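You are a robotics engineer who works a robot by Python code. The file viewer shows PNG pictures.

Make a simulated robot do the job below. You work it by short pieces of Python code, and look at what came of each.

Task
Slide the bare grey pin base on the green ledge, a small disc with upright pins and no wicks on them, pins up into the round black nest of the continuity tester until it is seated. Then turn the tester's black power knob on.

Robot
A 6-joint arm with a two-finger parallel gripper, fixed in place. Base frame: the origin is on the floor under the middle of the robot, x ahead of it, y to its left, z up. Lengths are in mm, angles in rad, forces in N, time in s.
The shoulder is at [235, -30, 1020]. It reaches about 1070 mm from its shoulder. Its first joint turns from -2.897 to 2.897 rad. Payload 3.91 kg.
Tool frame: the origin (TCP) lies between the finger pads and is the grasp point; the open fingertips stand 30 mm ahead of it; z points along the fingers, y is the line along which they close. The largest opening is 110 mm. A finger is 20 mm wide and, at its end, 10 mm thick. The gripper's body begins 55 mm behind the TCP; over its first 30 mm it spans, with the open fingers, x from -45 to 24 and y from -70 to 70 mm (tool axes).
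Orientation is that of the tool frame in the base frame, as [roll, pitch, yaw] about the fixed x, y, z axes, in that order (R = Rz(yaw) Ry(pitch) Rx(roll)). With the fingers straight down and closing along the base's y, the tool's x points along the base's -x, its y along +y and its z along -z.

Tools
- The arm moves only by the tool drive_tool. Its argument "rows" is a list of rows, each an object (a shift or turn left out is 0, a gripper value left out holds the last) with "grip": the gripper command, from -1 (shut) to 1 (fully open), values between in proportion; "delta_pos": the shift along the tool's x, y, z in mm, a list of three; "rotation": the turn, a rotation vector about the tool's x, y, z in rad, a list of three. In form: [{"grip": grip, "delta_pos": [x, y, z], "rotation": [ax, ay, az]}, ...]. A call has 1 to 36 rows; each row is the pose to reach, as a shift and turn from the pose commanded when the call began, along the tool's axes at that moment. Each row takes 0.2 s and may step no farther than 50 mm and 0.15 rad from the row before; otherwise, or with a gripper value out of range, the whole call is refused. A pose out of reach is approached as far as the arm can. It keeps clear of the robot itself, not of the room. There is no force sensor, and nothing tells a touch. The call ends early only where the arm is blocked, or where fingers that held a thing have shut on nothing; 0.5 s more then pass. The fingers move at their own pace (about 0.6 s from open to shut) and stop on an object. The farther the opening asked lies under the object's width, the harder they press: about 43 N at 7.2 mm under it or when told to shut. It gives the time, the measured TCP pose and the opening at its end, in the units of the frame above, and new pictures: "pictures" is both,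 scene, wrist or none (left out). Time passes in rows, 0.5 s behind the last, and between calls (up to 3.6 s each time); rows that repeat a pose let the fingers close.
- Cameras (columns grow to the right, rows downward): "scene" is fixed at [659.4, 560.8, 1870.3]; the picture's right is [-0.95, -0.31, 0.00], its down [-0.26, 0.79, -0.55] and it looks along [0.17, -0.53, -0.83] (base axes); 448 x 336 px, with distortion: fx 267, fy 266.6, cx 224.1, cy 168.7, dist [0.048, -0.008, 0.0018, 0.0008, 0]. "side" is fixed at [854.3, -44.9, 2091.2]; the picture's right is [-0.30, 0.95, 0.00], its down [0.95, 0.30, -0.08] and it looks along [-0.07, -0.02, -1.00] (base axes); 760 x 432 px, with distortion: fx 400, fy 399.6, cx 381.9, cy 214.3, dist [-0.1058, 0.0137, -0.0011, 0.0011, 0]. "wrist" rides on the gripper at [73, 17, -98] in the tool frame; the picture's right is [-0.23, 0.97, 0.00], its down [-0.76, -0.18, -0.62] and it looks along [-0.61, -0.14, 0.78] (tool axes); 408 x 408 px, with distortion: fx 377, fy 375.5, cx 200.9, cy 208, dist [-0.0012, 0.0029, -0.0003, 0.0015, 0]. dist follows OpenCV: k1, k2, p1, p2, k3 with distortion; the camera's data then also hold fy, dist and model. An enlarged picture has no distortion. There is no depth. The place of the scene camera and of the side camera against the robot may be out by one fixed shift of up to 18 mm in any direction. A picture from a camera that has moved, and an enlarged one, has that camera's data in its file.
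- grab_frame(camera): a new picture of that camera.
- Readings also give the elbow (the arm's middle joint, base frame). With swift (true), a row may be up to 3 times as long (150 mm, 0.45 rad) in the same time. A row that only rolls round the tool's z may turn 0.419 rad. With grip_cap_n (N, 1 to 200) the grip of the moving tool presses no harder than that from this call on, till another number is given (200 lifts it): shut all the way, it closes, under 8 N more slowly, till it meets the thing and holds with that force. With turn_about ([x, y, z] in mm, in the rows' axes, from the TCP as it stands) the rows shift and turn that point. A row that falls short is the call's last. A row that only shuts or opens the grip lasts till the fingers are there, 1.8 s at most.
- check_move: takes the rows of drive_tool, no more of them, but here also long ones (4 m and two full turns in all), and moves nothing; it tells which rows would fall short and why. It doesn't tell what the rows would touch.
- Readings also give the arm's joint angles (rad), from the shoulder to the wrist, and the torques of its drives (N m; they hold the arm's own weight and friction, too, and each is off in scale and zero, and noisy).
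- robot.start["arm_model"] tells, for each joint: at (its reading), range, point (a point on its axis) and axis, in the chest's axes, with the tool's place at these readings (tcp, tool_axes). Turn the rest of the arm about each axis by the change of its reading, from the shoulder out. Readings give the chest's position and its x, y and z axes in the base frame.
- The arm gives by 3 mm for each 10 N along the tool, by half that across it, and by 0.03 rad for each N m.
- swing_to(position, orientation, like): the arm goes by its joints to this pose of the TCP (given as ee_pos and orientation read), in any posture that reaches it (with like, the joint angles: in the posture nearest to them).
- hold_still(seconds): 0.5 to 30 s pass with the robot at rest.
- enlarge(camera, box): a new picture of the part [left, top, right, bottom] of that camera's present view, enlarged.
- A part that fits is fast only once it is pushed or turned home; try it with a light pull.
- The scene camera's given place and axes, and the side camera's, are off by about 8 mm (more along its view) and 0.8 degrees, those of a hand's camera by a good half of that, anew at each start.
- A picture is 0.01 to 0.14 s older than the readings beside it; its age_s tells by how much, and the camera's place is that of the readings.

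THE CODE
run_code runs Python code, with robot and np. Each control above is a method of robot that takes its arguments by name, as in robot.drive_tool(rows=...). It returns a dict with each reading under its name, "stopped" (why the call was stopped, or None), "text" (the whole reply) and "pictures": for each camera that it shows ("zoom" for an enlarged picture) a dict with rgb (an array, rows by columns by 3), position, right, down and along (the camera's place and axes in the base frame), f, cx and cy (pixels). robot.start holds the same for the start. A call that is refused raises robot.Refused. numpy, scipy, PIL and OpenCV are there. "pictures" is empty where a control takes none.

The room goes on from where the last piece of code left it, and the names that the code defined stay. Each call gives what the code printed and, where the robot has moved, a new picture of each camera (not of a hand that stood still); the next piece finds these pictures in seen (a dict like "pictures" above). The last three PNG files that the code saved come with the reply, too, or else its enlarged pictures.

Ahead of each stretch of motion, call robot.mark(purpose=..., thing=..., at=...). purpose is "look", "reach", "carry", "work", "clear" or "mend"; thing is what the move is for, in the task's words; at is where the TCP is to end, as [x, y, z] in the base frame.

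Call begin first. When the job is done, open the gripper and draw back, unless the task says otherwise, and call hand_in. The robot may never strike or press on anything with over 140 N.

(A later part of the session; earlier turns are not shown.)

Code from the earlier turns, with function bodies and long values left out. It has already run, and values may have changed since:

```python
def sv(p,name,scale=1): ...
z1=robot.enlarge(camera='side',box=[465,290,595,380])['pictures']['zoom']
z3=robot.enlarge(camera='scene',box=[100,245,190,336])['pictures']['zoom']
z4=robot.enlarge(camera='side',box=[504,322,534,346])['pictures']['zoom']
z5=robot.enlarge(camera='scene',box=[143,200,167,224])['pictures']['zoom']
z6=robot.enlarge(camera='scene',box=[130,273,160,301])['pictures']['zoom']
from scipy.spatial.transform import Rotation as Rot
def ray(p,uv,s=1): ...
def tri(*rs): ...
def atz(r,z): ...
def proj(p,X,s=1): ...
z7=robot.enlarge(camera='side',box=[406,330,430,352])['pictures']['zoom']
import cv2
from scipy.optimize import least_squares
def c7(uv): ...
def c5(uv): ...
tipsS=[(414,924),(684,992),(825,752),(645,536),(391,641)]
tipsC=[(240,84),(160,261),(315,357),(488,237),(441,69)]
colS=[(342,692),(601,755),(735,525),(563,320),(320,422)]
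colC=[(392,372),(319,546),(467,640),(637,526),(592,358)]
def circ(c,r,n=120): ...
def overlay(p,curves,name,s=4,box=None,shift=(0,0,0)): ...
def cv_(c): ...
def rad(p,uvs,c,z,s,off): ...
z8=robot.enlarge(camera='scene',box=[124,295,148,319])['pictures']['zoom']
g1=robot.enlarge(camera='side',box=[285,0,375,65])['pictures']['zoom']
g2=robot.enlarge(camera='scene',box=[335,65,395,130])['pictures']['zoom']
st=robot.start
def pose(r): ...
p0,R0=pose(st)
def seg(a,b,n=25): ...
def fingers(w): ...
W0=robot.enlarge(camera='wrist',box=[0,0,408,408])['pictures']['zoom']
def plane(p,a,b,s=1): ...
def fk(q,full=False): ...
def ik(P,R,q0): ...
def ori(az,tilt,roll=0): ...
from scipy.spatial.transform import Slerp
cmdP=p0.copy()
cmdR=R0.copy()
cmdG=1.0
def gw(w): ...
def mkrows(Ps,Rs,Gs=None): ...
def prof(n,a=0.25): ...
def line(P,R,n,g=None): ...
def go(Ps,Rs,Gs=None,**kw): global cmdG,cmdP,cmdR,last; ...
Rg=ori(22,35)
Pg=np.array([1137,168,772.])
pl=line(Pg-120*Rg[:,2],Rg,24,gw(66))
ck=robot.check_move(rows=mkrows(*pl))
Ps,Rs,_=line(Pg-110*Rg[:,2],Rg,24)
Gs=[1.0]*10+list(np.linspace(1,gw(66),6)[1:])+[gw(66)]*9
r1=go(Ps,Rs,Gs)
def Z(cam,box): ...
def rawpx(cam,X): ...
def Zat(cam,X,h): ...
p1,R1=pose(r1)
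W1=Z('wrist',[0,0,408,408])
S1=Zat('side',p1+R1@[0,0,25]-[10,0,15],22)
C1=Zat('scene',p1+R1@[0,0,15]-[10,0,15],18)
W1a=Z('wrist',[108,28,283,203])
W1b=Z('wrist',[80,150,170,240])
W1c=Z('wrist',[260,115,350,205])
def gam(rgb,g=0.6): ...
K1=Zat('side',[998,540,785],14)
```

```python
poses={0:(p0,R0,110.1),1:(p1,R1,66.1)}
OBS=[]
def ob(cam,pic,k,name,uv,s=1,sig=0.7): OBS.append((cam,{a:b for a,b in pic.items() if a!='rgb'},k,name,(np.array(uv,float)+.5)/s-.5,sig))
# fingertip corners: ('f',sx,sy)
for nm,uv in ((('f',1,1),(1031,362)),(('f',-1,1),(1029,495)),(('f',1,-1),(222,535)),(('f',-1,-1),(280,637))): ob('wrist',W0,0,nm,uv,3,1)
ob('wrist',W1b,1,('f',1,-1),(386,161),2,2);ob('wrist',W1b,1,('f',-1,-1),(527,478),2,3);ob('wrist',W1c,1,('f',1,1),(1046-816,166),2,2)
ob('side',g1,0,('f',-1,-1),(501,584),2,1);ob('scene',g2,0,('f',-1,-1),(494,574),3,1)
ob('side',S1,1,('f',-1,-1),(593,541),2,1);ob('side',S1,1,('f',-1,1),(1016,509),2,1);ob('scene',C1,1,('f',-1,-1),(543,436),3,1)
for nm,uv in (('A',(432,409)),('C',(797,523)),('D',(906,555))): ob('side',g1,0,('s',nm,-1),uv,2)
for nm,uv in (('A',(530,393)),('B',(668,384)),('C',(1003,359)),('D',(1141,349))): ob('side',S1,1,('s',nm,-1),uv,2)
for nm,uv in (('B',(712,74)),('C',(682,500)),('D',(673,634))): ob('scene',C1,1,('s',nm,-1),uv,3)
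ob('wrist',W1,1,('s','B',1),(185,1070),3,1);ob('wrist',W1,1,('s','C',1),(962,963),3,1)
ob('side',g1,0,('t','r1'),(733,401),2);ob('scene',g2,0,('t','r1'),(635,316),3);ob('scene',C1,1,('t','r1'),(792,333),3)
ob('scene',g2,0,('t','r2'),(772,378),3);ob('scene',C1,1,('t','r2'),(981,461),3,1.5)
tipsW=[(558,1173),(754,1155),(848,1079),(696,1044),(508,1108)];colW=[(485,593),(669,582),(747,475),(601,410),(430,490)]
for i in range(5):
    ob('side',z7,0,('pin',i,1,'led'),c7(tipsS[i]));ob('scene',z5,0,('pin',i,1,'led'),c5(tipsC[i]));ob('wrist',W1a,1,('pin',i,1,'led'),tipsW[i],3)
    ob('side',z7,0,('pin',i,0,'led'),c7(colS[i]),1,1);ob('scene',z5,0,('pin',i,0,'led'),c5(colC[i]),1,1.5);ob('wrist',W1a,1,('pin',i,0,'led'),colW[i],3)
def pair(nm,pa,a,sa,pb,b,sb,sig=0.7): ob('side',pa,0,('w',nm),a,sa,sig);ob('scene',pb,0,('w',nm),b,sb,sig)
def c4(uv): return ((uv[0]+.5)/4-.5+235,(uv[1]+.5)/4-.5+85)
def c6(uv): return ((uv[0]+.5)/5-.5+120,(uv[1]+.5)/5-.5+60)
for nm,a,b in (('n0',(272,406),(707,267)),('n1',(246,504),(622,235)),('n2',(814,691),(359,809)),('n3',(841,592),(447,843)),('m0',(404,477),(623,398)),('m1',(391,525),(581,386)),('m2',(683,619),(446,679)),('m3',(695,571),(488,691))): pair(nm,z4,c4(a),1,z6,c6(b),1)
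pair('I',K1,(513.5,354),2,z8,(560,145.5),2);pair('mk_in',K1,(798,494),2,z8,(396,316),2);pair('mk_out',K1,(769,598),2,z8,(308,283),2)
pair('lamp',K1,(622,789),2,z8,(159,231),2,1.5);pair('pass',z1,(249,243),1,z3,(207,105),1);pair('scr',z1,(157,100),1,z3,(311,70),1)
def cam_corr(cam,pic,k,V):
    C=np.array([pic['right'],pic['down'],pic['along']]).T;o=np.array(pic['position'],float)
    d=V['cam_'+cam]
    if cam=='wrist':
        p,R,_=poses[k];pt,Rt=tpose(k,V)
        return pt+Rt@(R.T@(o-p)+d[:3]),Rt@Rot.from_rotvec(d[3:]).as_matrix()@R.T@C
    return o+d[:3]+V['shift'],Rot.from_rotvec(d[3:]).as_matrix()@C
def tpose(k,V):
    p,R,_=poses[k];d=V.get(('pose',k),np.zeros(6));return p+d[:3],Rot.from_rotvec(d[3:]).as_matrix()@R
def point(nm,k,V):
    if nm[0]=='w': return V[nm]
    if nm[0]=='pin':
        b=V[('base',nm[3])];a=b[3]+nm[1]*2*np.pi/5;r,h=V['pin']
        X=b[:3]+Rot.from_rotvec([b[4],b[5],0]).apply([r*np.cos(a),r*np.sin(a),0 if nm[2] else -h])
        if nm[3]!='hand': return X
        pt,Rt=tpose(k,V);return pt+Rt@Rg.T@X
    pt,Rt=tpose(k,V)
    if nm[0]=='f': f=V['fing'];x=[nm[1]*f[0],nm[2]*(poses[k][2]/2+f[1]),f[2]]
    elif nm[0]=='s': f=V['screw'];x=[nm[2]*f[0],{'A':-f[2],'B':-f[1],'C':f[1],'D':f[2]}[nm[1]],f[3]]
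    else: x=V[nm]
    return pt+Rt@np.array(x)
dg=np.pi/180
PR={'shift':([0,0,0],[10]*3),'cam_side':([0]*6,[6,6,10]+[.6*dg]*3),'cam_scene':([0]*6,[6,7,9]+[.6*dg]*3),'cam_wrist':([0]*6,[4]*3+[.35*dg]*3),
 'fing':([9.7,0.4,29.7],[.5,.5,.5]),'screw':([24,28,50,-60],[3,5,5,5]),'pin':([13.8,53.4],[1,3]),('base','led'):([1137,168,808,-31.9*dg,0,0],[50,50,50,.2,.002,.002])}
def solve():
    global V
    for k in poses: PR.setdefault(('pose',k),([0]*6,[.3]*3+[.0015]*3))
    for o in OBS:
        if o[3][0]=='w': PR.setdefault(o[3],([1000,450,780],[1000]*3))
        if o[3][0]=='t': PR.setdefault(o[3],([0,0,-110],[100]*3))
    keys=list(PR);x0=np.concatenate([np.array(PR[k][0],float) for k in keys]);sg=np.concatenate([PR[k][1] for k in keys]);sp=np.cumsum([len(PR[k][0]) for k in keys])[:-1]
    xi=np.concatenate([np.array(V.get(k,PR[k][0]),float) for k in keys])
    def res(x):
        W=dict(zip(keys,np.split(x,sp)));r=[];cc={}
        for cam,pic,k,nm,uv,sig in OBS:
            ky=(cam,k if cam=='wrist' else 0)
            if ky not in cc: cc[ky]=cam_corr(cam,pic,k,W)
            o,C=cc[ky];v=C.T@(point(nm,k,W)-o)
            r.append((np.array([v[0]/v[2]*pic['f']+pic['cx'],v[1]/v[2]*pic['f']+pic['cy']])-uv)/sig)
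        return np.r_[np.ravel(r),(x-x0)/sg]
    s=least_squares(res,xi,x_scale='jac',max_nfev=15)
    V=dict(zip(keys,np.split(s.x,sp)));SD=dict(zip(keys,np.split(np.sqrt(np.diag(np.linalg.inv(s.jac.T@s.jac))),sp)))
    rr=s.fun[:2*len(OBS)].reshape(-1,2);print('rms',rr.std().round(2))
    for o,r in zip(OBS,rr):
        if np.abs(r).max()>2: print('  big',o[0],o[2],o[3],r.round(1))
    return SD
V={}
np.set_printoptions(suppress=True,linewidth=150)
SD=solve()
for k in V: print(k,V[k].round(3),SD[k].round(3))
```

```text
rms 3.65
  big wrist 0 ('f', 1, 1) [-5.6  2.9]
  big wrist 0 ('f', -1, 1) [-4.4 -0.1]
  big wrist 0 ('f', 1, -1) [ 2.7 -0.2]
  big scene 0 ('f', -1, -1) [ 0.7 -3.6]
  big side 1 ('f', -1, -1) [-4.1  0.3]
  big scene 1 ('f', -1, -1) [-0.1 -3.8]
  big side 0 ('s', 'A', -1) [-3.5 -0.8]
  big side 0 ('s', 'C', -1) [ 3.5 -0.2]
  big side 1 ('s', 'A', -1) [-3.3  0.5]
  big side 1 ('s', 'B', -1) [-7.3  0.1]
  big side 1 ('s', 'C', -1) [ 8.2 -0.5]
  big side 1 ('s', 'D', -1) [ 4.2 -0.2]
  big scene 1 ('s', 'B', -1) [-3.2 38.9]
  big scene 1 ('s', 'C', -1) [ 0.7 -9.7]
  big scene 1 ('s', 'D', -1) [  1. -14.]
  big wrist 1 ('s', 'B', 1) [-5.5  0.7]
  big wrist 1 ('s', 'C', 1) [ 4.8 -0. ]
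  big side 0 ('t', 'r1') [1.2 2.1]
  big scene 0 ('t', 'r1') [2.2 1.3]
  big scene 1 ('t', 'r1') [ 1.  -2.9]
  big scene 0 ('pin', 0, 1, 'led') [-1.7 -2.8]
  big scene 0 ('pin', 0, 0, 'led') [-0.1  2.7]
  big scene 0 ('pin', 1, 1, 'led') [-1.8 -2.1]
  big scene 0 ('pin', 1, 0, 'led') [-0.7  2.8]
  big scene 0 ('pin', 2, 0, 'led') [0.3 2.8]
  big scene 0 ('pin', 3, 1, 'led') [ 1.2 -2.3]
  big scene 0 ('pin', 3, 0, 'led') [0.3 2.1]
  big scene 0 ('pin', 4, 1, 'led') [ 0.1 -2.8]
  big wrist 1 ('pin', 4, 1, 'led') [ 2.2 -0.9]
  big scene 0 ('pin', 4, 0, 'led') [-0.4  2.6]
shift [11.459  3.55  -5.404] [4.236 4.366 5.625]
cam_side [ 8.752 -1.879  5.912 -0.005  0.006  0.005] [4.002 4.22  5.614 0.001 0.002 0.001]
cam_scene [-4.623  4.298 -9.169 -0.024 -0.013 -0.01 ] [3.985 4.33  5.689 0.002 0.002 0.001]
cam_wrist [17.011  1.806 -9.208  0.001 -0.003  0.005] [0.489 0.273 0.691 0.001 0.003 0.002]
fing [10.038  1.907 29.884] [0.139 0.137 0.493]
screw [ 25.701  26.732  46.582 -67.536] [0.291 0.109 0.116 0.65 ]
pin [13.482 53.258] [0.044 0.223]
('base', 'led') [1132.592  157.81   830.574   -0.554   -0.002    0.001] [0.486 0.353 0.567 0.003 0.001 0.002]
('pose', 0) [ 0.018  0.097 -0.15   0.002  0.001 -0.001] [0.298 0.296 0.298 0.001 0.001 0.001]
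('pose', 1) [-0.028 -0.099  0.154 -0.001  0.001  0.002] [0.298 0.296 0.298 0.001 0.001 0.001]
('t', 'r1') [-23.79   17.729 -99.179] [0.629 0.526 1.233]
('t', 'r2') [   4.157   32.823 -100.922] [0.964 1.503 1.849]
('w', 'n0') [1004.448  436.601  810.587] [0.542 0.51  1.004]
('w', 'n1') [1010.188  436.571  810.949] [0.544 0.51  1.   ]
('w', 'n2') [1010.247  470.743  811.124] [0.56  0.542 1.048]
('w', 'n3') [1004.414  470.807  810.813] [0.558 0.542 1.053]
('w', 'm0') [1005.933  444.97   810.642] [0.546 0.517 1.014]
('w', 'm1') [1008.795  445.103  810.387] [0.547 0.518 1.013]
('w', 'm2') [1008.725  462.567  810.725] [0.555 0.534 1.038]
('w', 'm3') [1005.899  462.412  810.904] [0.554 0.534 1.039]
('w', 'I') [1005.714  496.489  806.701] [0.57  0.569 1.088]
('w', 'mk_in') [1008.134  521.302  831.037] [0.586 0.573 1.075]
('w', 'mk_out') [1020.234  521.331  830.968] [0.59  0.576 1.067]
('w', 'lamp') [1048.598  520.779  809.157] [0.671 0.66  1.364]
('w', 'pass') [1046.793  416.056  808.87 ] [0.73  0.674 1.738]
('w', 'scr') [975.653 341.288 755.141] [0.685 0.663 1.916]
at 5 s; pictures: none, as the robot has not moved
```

```python
OBS[:]=[(o[0],o[1],o[2],('s','A',-1),o[4],o[5]) if (o[0]=='scene' and o[3]==('s','B',-1)) else o for o in OBS]
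V={}
SD=solve()
for k in V: print(k,V[k].round(3),SD[k].round(3))
```

```text
rms 0.47
  big wrist 0 ('f', 1, 1) [-2.5  1.9]
shift [ 5.428 -3.837 -0.445] [4.24  4.376 5.622]
cam_side [ 5.131  1.407 -0.516 -0.002 -0.002  0.005] [4.004 4.223 5.614 0.001 0.002 0.001]
cam_scene [-3.177 -3.795  0.055 -0.009 -0.013 -0.006] [3.989 4.339 5.685 0.002 0.002 0.001]
cam_wrist [12.525  1.429 -4.511  0.003  0.004  0.007] [0.487 0.267 0.684 0.001 0.003 0.002]
fing [ 9.717  0.748 29.774] [0.133 0.136 0.493]
screw [ 23.231  25.104  46.1   -63.471] [0.284 0.113 0.111 0.644]
pin [13.36  52.096] [0.043 0.22 ]
('base', 'led') [1132.999  157.587  830.054   -0.555    0.       0.   ] [0.486 0.352 0.566 0.003 0.001 0.002]
('pose', 0) [ 0.006  0.047 -0.019 -0.     0.    -0.   ] [0.298 0.296 0.298 0.001 0.001 0.001]
('pose', 1) [-0.01  -0.043  0.019  0.001 -0.     0.001] [0.298 0.296 0.298 0.001 0.001 0.001]
('t', 'r1') [ -26.194   19.841 -106.458] [0.645 0.528 1.277]
('t', 'r2') [   3.184   32.721 -106.509] [0.968 1.483 1.885]
('w', 'n0') [1005.03   437.422  808.506] [0.543 0.516 1.025]
('w', 'n1') [1010.804  437.401  808.894] [0.545 0.516 1.02 ]
('w', 'n2') [1010.999  471.928  808.542] [0.562 0.551 1.073]
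('w', 'n3') [1005.129  471.983  808.202] [0.559 0.55  1.077]
('w', 'm0') [1006.556  445.876  808.441] [0.547 0.524 1.036]
('w', 'm1') [1009.44   446.021  808.183] [0.549 0.525 1.035]
('w', 'm2') [1009.436  463.663  808.258] [0.557 0.542 1.061]
('w', 'm3') [1006.588  463.496  808.437] [0.556 0.541 1.062]
('w', 'I') [1006.583  498.044  803.501] [0.572 0.58  1.116]
('w', 'mk_in') [1008.93   522.814  828.233] [0.587 0.584 1.101]
('w', 'mk_out') [1021.13   522.876  828.215] [0.592 0.587 1.093]
('w', 'lamp') [1049.938  522.746  805.771] [0.678 0.677 1.408]
('w', 'pass') [1047.576  416.826  807.095] [0.74  0.689 1.793]
('w', 'scr') [976.312 342.023 752.302] [0.693 0.676 1.979]
at 5 s; pictures: none, as the robot has not moved
```

```python
def comp(P,R):
    p,Rm=pose(last);return np.array(P)-(p-cmdP),(cmdR@Rm.T)@R
b=V[('base','led')]
Rg=ori(22.2,35)
Pg=np.array([b[0],b[1],796.])+1.28*Rg[:,1]
robot.mark(purpose='reach',thing='bare grey pin base',at=Pg.tolist())
r2=go(*line(*comp(Pg,Rg),6))
p2,R2=pose(r2);print(p2-Pg,Rot.from_matrix(R2@Rg.T).as_rotvec())
W2=Z('wrist',[0,0,408,408]);S2=Zat('side',[1129,168,790],22);C2=Zat('scene',[1115,165,790],18)
sv(W2,'a.png',3);sv(S2,'b.png',2);sv(C2,'c.png',3)
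```

```text
clock: 6.9
ee_pos: [1132.1, 159.2, 797.3]
orientation: [-3.141, 0.614, -2.752]
width: 66.1
joint angles: [-0.18, 1.164, 0.0, 0.949, 0.286, 0.44, -0.433]
joint torques: [0.39, -43.97, -0.7, -10.71, 0.18, -0.63, -0.01]
elbow: [643.3, 43.1, 1150.9]
joints allow a turn about the tool's z of: [3.316, -2.443]
chest position: [235.3, 0.4, 1019.8]
chest axes: [[1.0, 0.0, -0.0002], [0.0, 1.0, 0.0], [0.0002, 0.0, 1.0]]
stopped None err [0.68 0.16 0.89] [-0.0006  0.0016 -0.0023]
[-0.41575404  0.4283046   1.3       ] [ 0.00073873 -0.00308483  0.00178887]
at 7 s; pictures: scene, wrist, side, a.png, b.png, c.png
```

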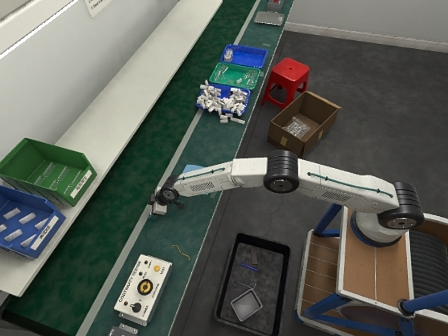

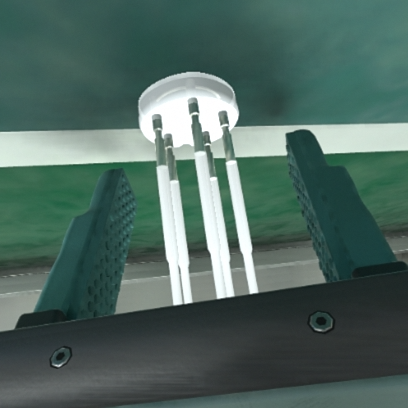

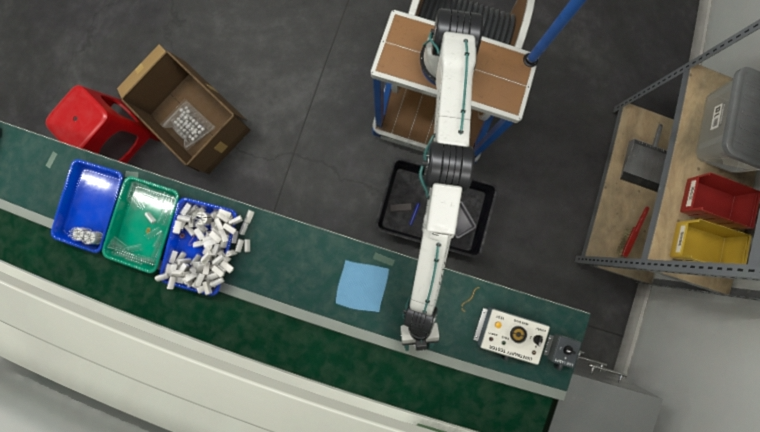

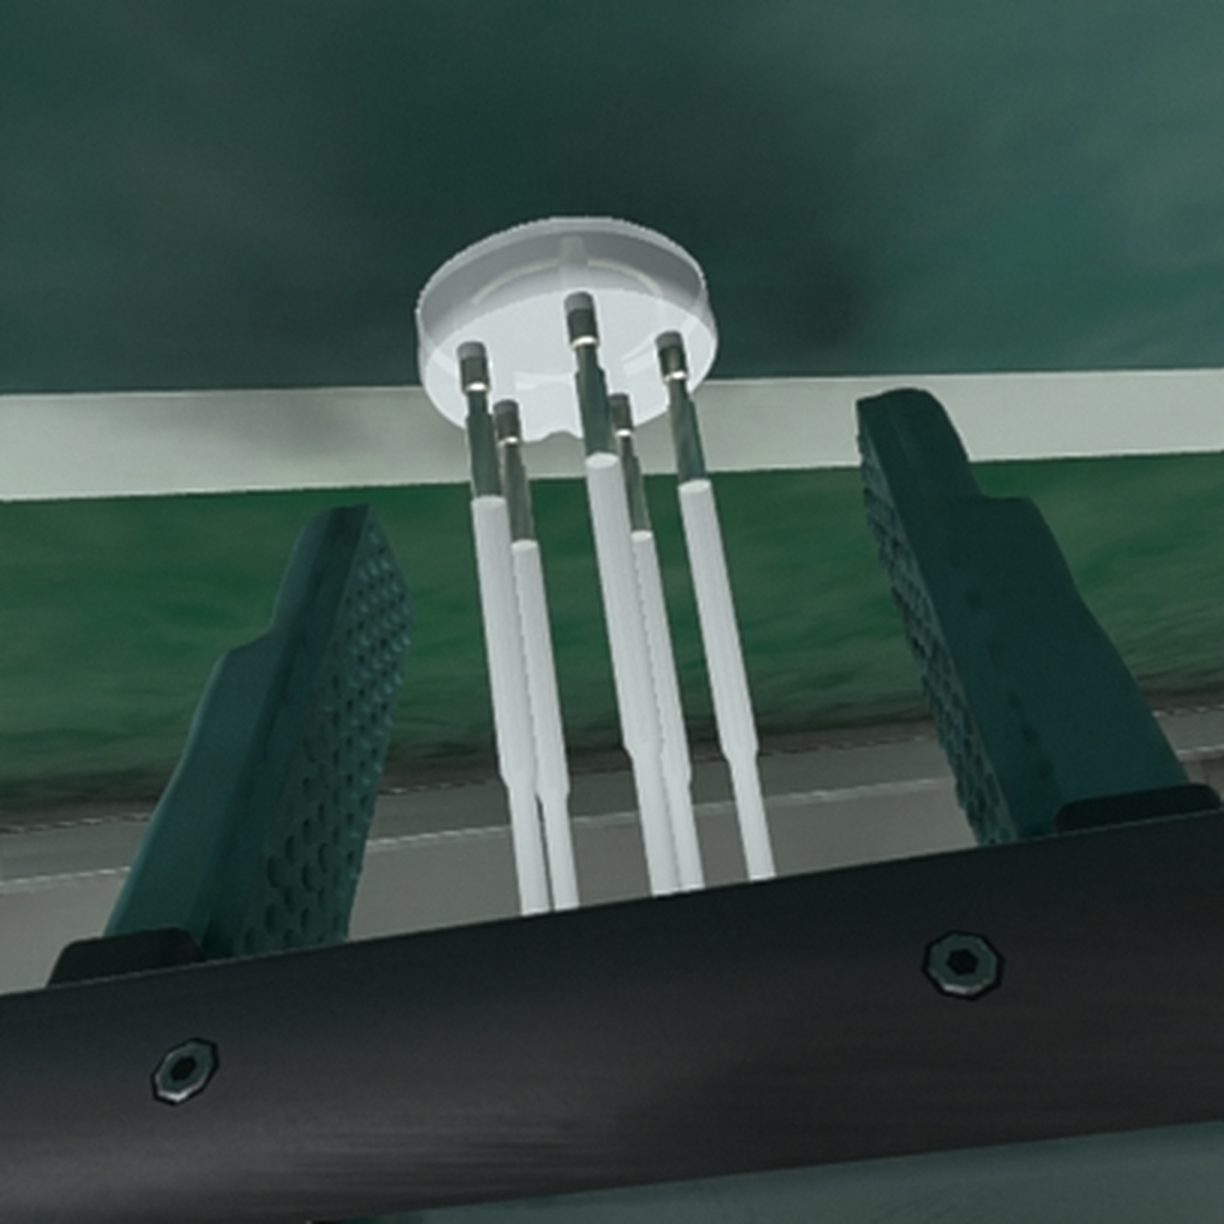

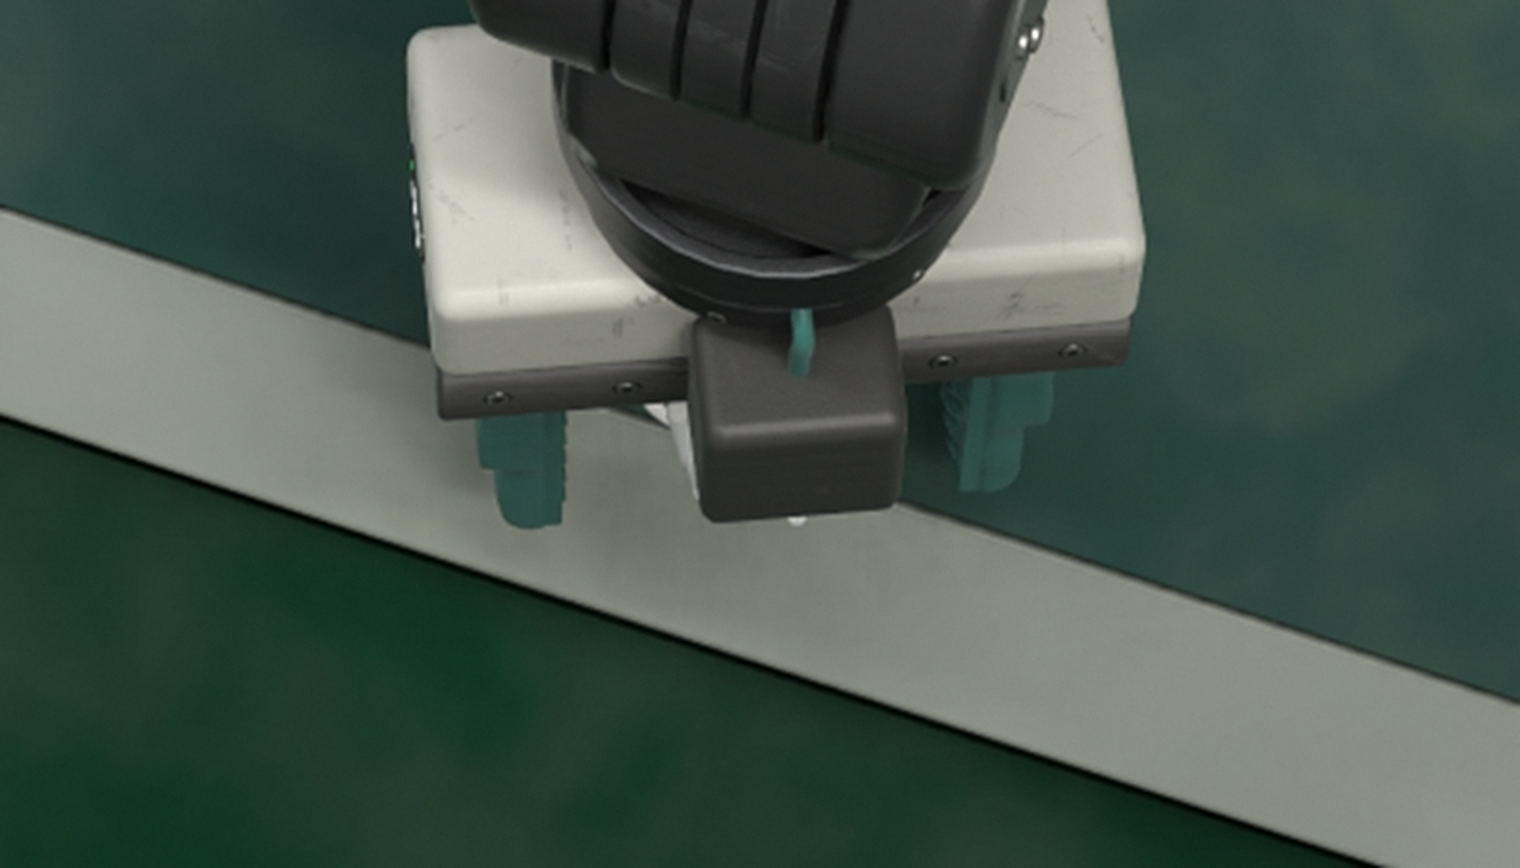

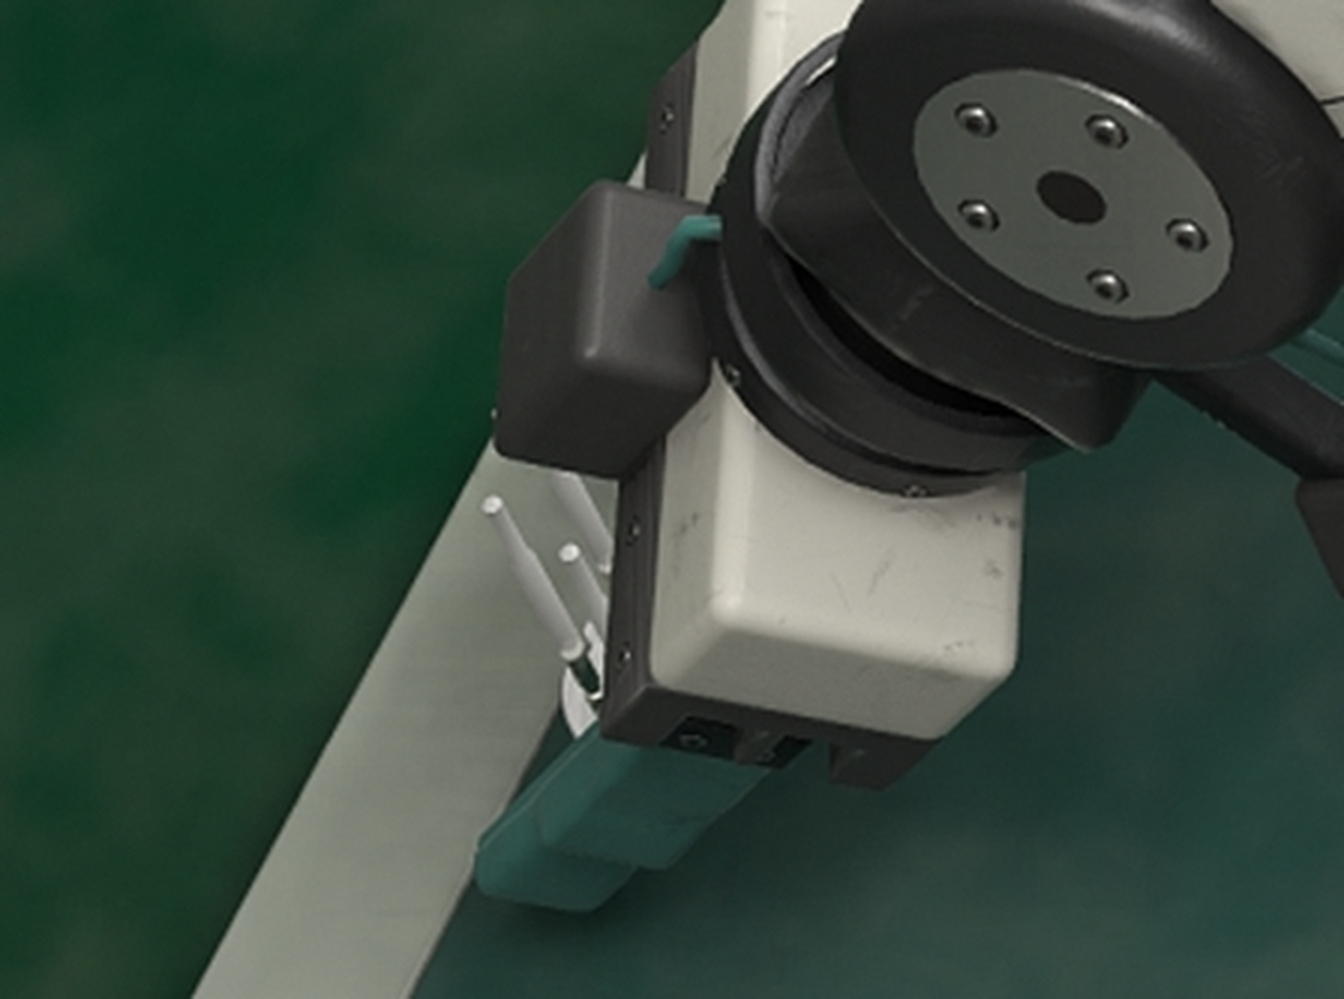

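```python
poses[2]=(p2,R2,66.1)
for i,uv in enumerate([(525,547),(642,538),(695,487),(601,461),(488,503)]): ob('wrist',W2,2,('pin',i,0,'led'),uv,3,.5)
for nm,uv in (('A',(497,398)),('B',(626,387)),('C',(942,361)),('D',(1072,350))): ob('side',S2,2,('s',nm,-1),uv,2)
ob('side',S2,2,('f',-1,-1),(561,523),2,1);ob('side',S2,2,('f',-1,1),(960,490),2,1)
for nm,uv in (('A',(667,119)),('C',(633,529)),('D',(624,657))): ob('scene',C2,2,('s',nm,-1),uv,3)
ob('scene',C2,2,('t','r1'),(733,374),3);ob('scene',C2,2,('t','r2'),(916,493),3)
SD=solve()
for k in V:
    if k[0]!='w': print(k,V[k].round(3),SD[k].round(3))
b=V[('base','led')]
pt,Rt=tpose(2,V)
print('axis at TCP height, tool frame',Rt.T@(np.array([b[0],b[1],pt[2]])-pt))
def nest(): return np.mean([V[('w',n)] for n in('n0','n1','n2','n3','m0','m1','m2','m3')],0)
print('nest',nest())
def cor(cam,pic,k=0):
    o,C=cam_corr(cam,pic,k,V);d=dict(pic);d.update(position=o,right=C[:,0],down=C[:,1],along=C[:,2]);return d
W2a=Z('wrist',[120,55,260,195])
overlay(cor('wrist',W2a,2),[circ([b[0],b[1],750],19.25),circ([b[0],b[1],758],19.25)],'a.png',3)
```

```text
rms 0.58
  big wrist 0 ('f', 1, 1) [-2.5  1.9]
  big wrist 2 ('pin', 3, 0, 'led') [2.  0.1]
shift [ 3.506 -2.703 -1.016] [4.159 4.326 5.606]
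cam_side [ 4.428  1.345  0.015 -0.003 -0.004  0.005] [3.991 4.211 5.603 0.001 0.002 0.001]
cam_scene [-3.166 -3.154 -0.839 -0.011 -0.014 -0.006] [3.98  4.308 5.655 0.002 0.001 0.001]
cam_wrist [11.961  1.857 -4.513  0.005  0.007  0.009] [0.391 0.249 0.632 0.001 0.002 0.002]
fing [ 9.583  0.762 29.842] [0.128 0.115 0.492]
screw [ 22.661  25.189  46.08  -63.18 ] [0.213 0.089 0.088 0.605]
pin [13.36  52.217] [0.041 0.176]
('base', 'led') [1133.079  157.36   829.868   -0.554   -0.002   -0.001] [0.394 0.259 0.495 0.003 0.001 0.002]
('pose', 0) [-0.032  0.058 -0.055 -0.001  0.001 -0.001] [0.297 0.295 0.298 0.001 0.001 0.001]
('pose', 1) [ 0.104 -0.195  0.024 -0.001  0.001  0.001] [0.224 0.215 0.242 0.001 0.001 0.001]
('t', 'r1') [ -25.409   19.783 -105.928] [0.557 0.521 1.204]
('t', 'r2') [   4.135   32.568 -105.783] [0.757 0.942 1.624]
('pose', 2) [-0.075  0.139  0.031  0.003  0.001  0.001] [0.234 0.223 0.249 0.001 0.001 0.001]
axis at TCP height, tool frame [-0.18376539 -2.23168328  0.12394242]
nest [1007.92904486  454.54829022  807.71888767]
at 7 s; pictures: a.png
```

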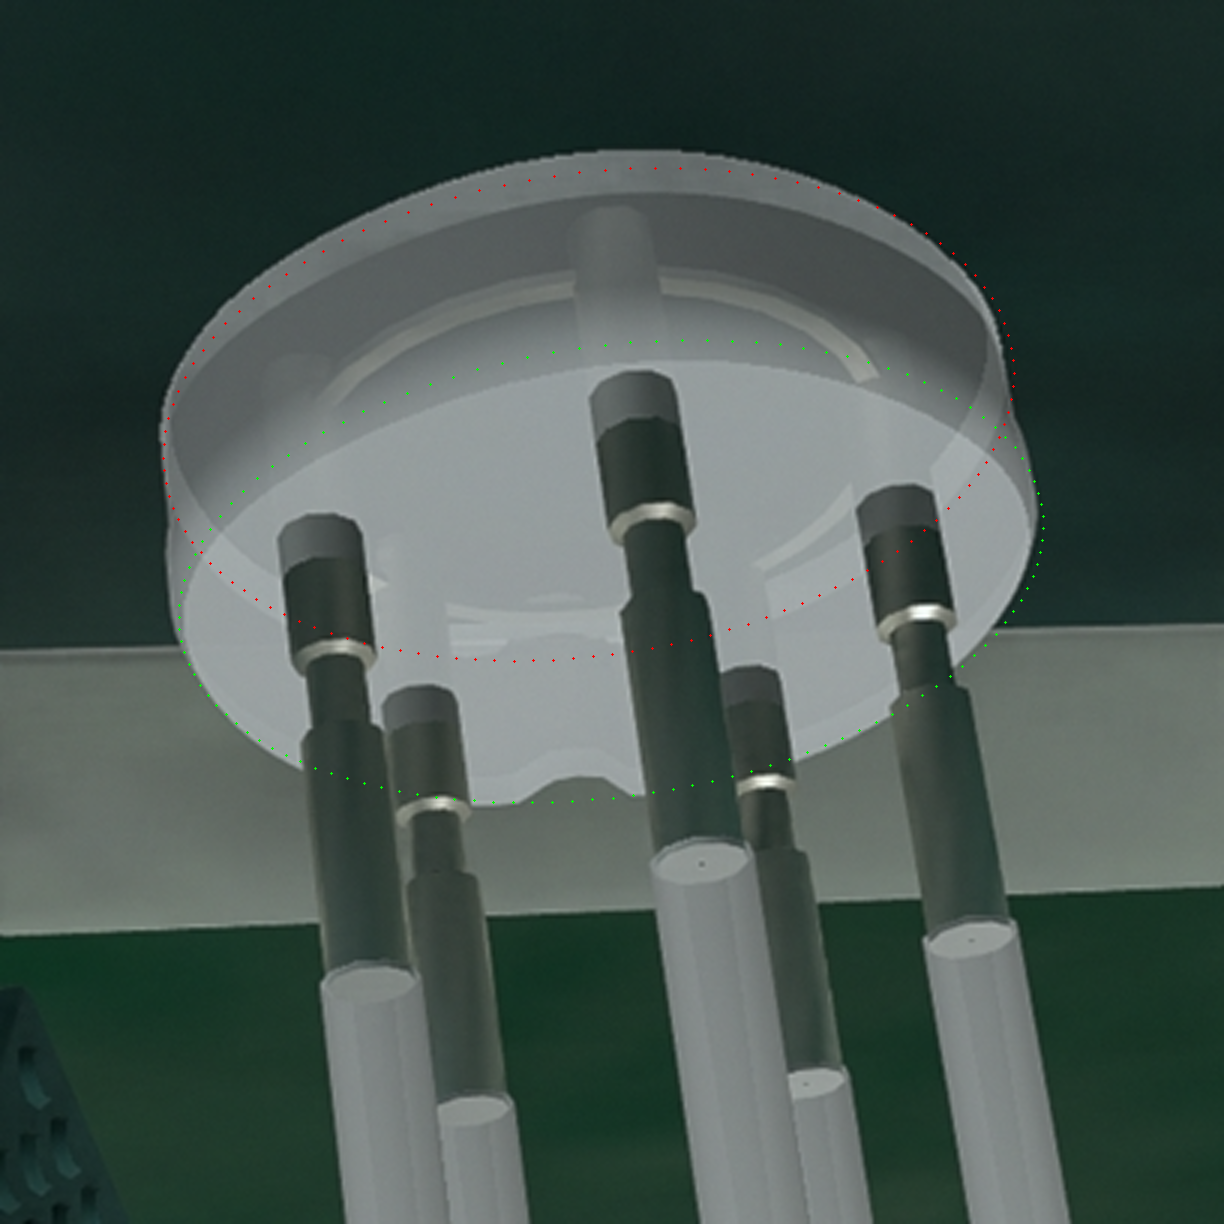

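```python
Pc=cmdP+cmdR@[0,-0.9,0]
r3=go([Pc,Pc],[cmdR,cmdR],[cmdG,-1],grip_cap_n=18)
p3,R3=pose(r3)
W3a=Z('wrist',[120,55,260,195]);sv(W3a,'a.png',3)
```

```text
clock: 9.6
ee_pos: [1132.4, 158.7, 796.4]
orientation: [-3.141, 0.614, -2.752]
width: 27.5
joint angles: [-0.18, 1.166, 0.0, 0.946, 0.286, 0.442, -0.433]
joint torques: [0.67, -42.34, -0.96, -10.85, 0.15, -0.61, -0.02]
elbow: [639.9, 45.4, 1150.1]
joints allow a turn about the tool's z of: [3.316, -2.443]
chest position: [235.3, 0.4, 1019.8]
chest axes: [[1.0, 0.0, -0.0001], [0.0, 1.0, 0.0], [0.0001, 0.0, 1.0]]
stopped None err [ 0.64  0.5  -0.01] [-0.0006  0.0016 -0.0023]
at 10 s; pictures: scene, wrist, side, a.png
```

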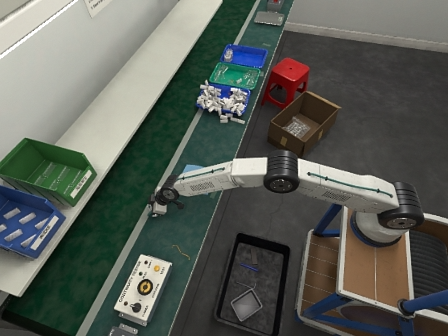

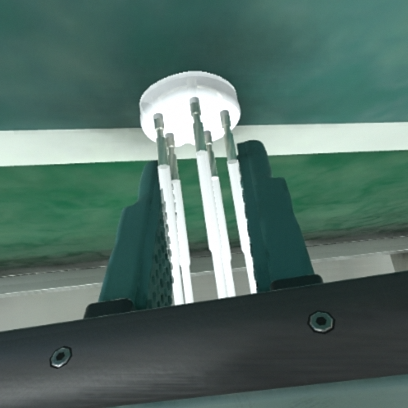

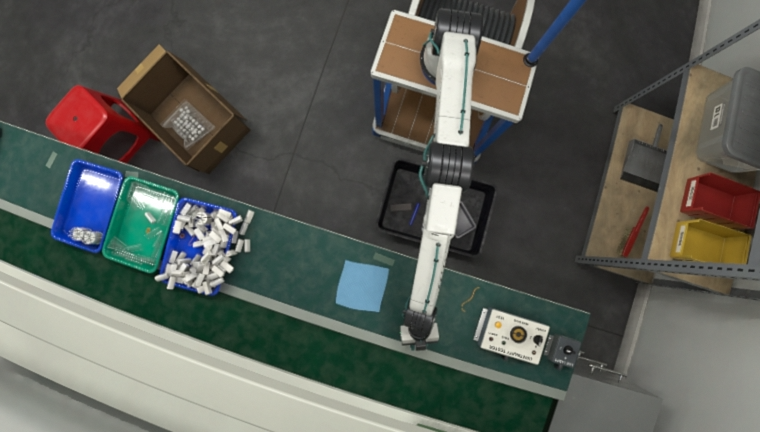

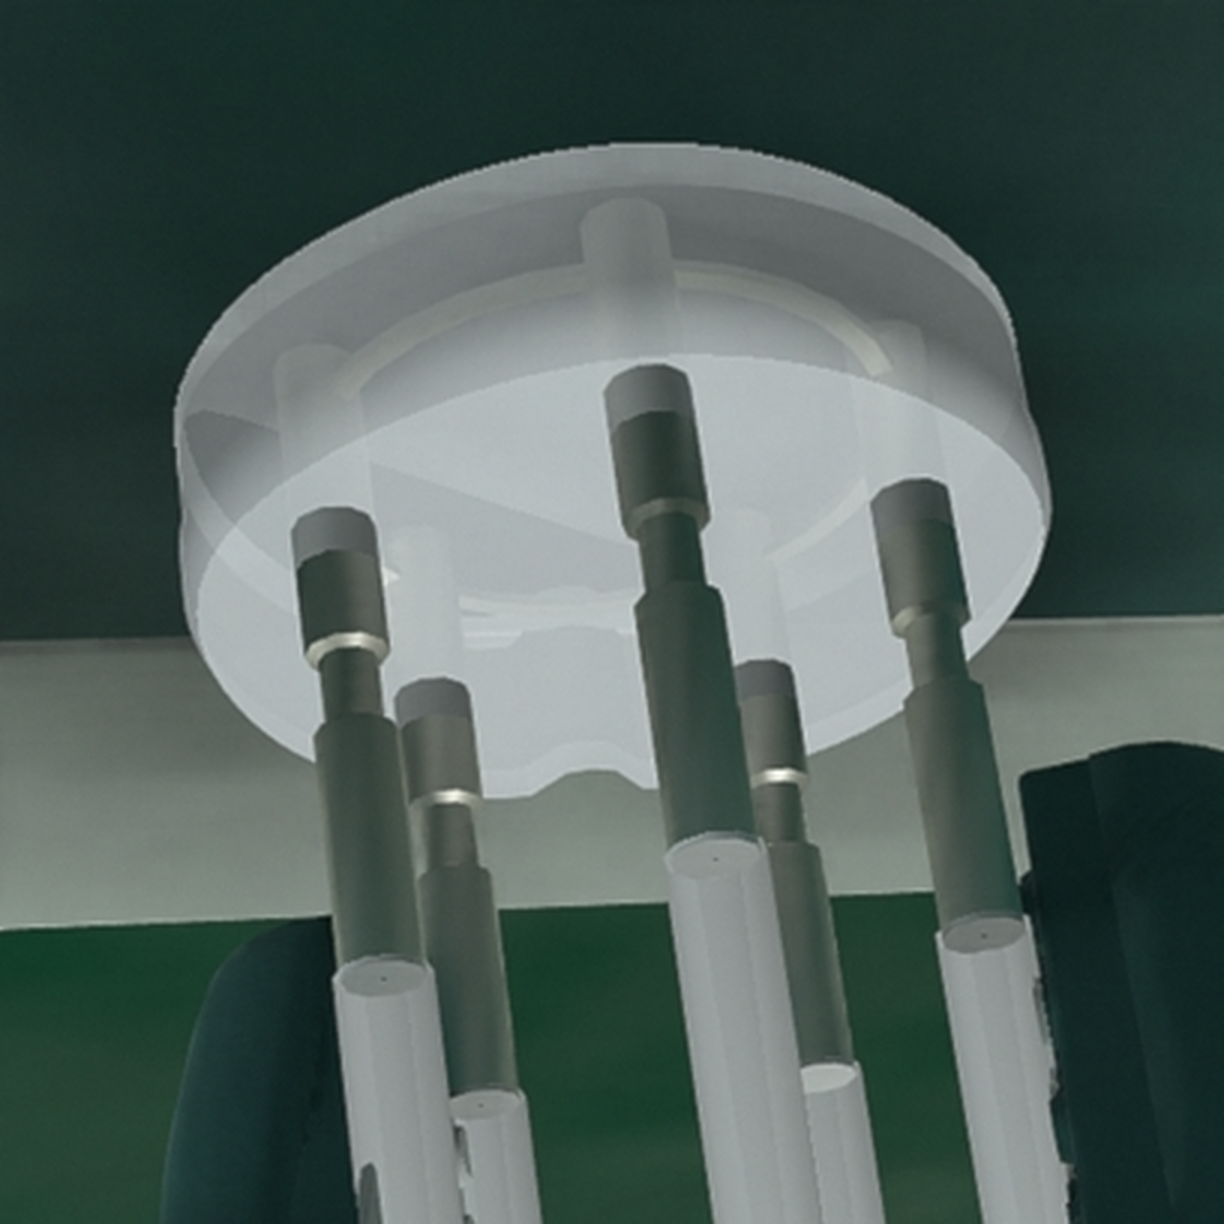

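```python
def bez(pts,R,n,a=0.3):
    pts=np.array([cmdP]+list(pts),float);t=np.linspace(0,1,400)[:,None]
    from math import comb
    m=len(pts)-1;B=sum(comb(m,i)*t**i*(1-t)**(m-i)*pts[i] for i in range(m+1))
    L=np.r_[0,np.cumsum(np.linalg.norm(np.diff(B,axis=0),axis=1))];s=prof(n,a)
    sl=Slerp([0,1],Rot.from_matrix([cmdR,R]))
    return [np.array([np.interp(x*L[-1],L,B[:,j]) for j in range(3)]) for x in s],[sl(min(x,1)).as_matrix() for x in s]
N=nest()
off=np.array([b[0],b[1],749.2])-np.array([1132.4,158.6,796.7])
Pseat=N-off;print(Pseat)
Ph=Pseat+[0,0,28]-np.array([0.7,0.3,0.3])
Ps,Rs=bez([cmdP+[0,0,130],Ph+[10,-30,70],Ph],cmdR,15)
print(np.round(Ps))
print(robot.check_move(rows=mkrows(Ps,Rs))['text'])
robot.mark(purpose='carry',thing='bare grey pin base',at=Pseat.tolist())
r4=go(Ps,Rs)
p4,R4=pose(r4)
W4a=Z('wrist',[120,55,260,195]);W4=Z('wrist',[90,0,290,200]);S4=Zat('side',[1001,472,870],22);C4=Zat('scene',[995,470,840],26)
sv(W4,'a.png',3);sv(S4,'b.png',2);sv(C4,'c.png',3)
```

```text
[1007.25040062  455.78877818  855.21888767]
[[1132.  158.  801.]
 [1131.  160.  813.]
 [1129.  166.  832.]
 [1122.  181.  856.]
 [1111.  207.  879.]
 [1098.  237.  896.]
 [1084.  269.  908.]
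 [1070.  303.  916.]
 [1055.  337.  920.]
 [1041.  371.  920.]
 [1027.  405.  915.]
 [1016.  430.  907.]
 [1010.  446.  896.]
 [1007.  454.  887.]
 [1007.  455.  883.]]
every row is in reach
clock: 12.9
ee_pos: [1008.4, 455.7, 882.8]
orientation: [-3.141, 0.614, -2.752]
width: 27.5
joint angles: [-0.585, 1.038, 0.0, 0.986, -0.225, 0.522, 0.356]
joint torques: [0.7, -43.37, -0.74, -11.2, -0.2, -0.64, 0.05]
elbow: [562.2, 189.2, 1201.7]
joints allow a turn about the tool's z of: [2.618, -3.316]
chest position: [235.4, 0.5, 1019.8]
chest axes: [[1.0, 0.0, -0.0002], [0.0, 1.0, -0.0001], [0.0002, 0.0001, 1.0]]
stopped None err [ 1.85  0.21 -0.12] [-0.0006  0.0016 -0.0023]
at 13 s; pictures: scene, wrist, side, a.png, b.png, c.png
```

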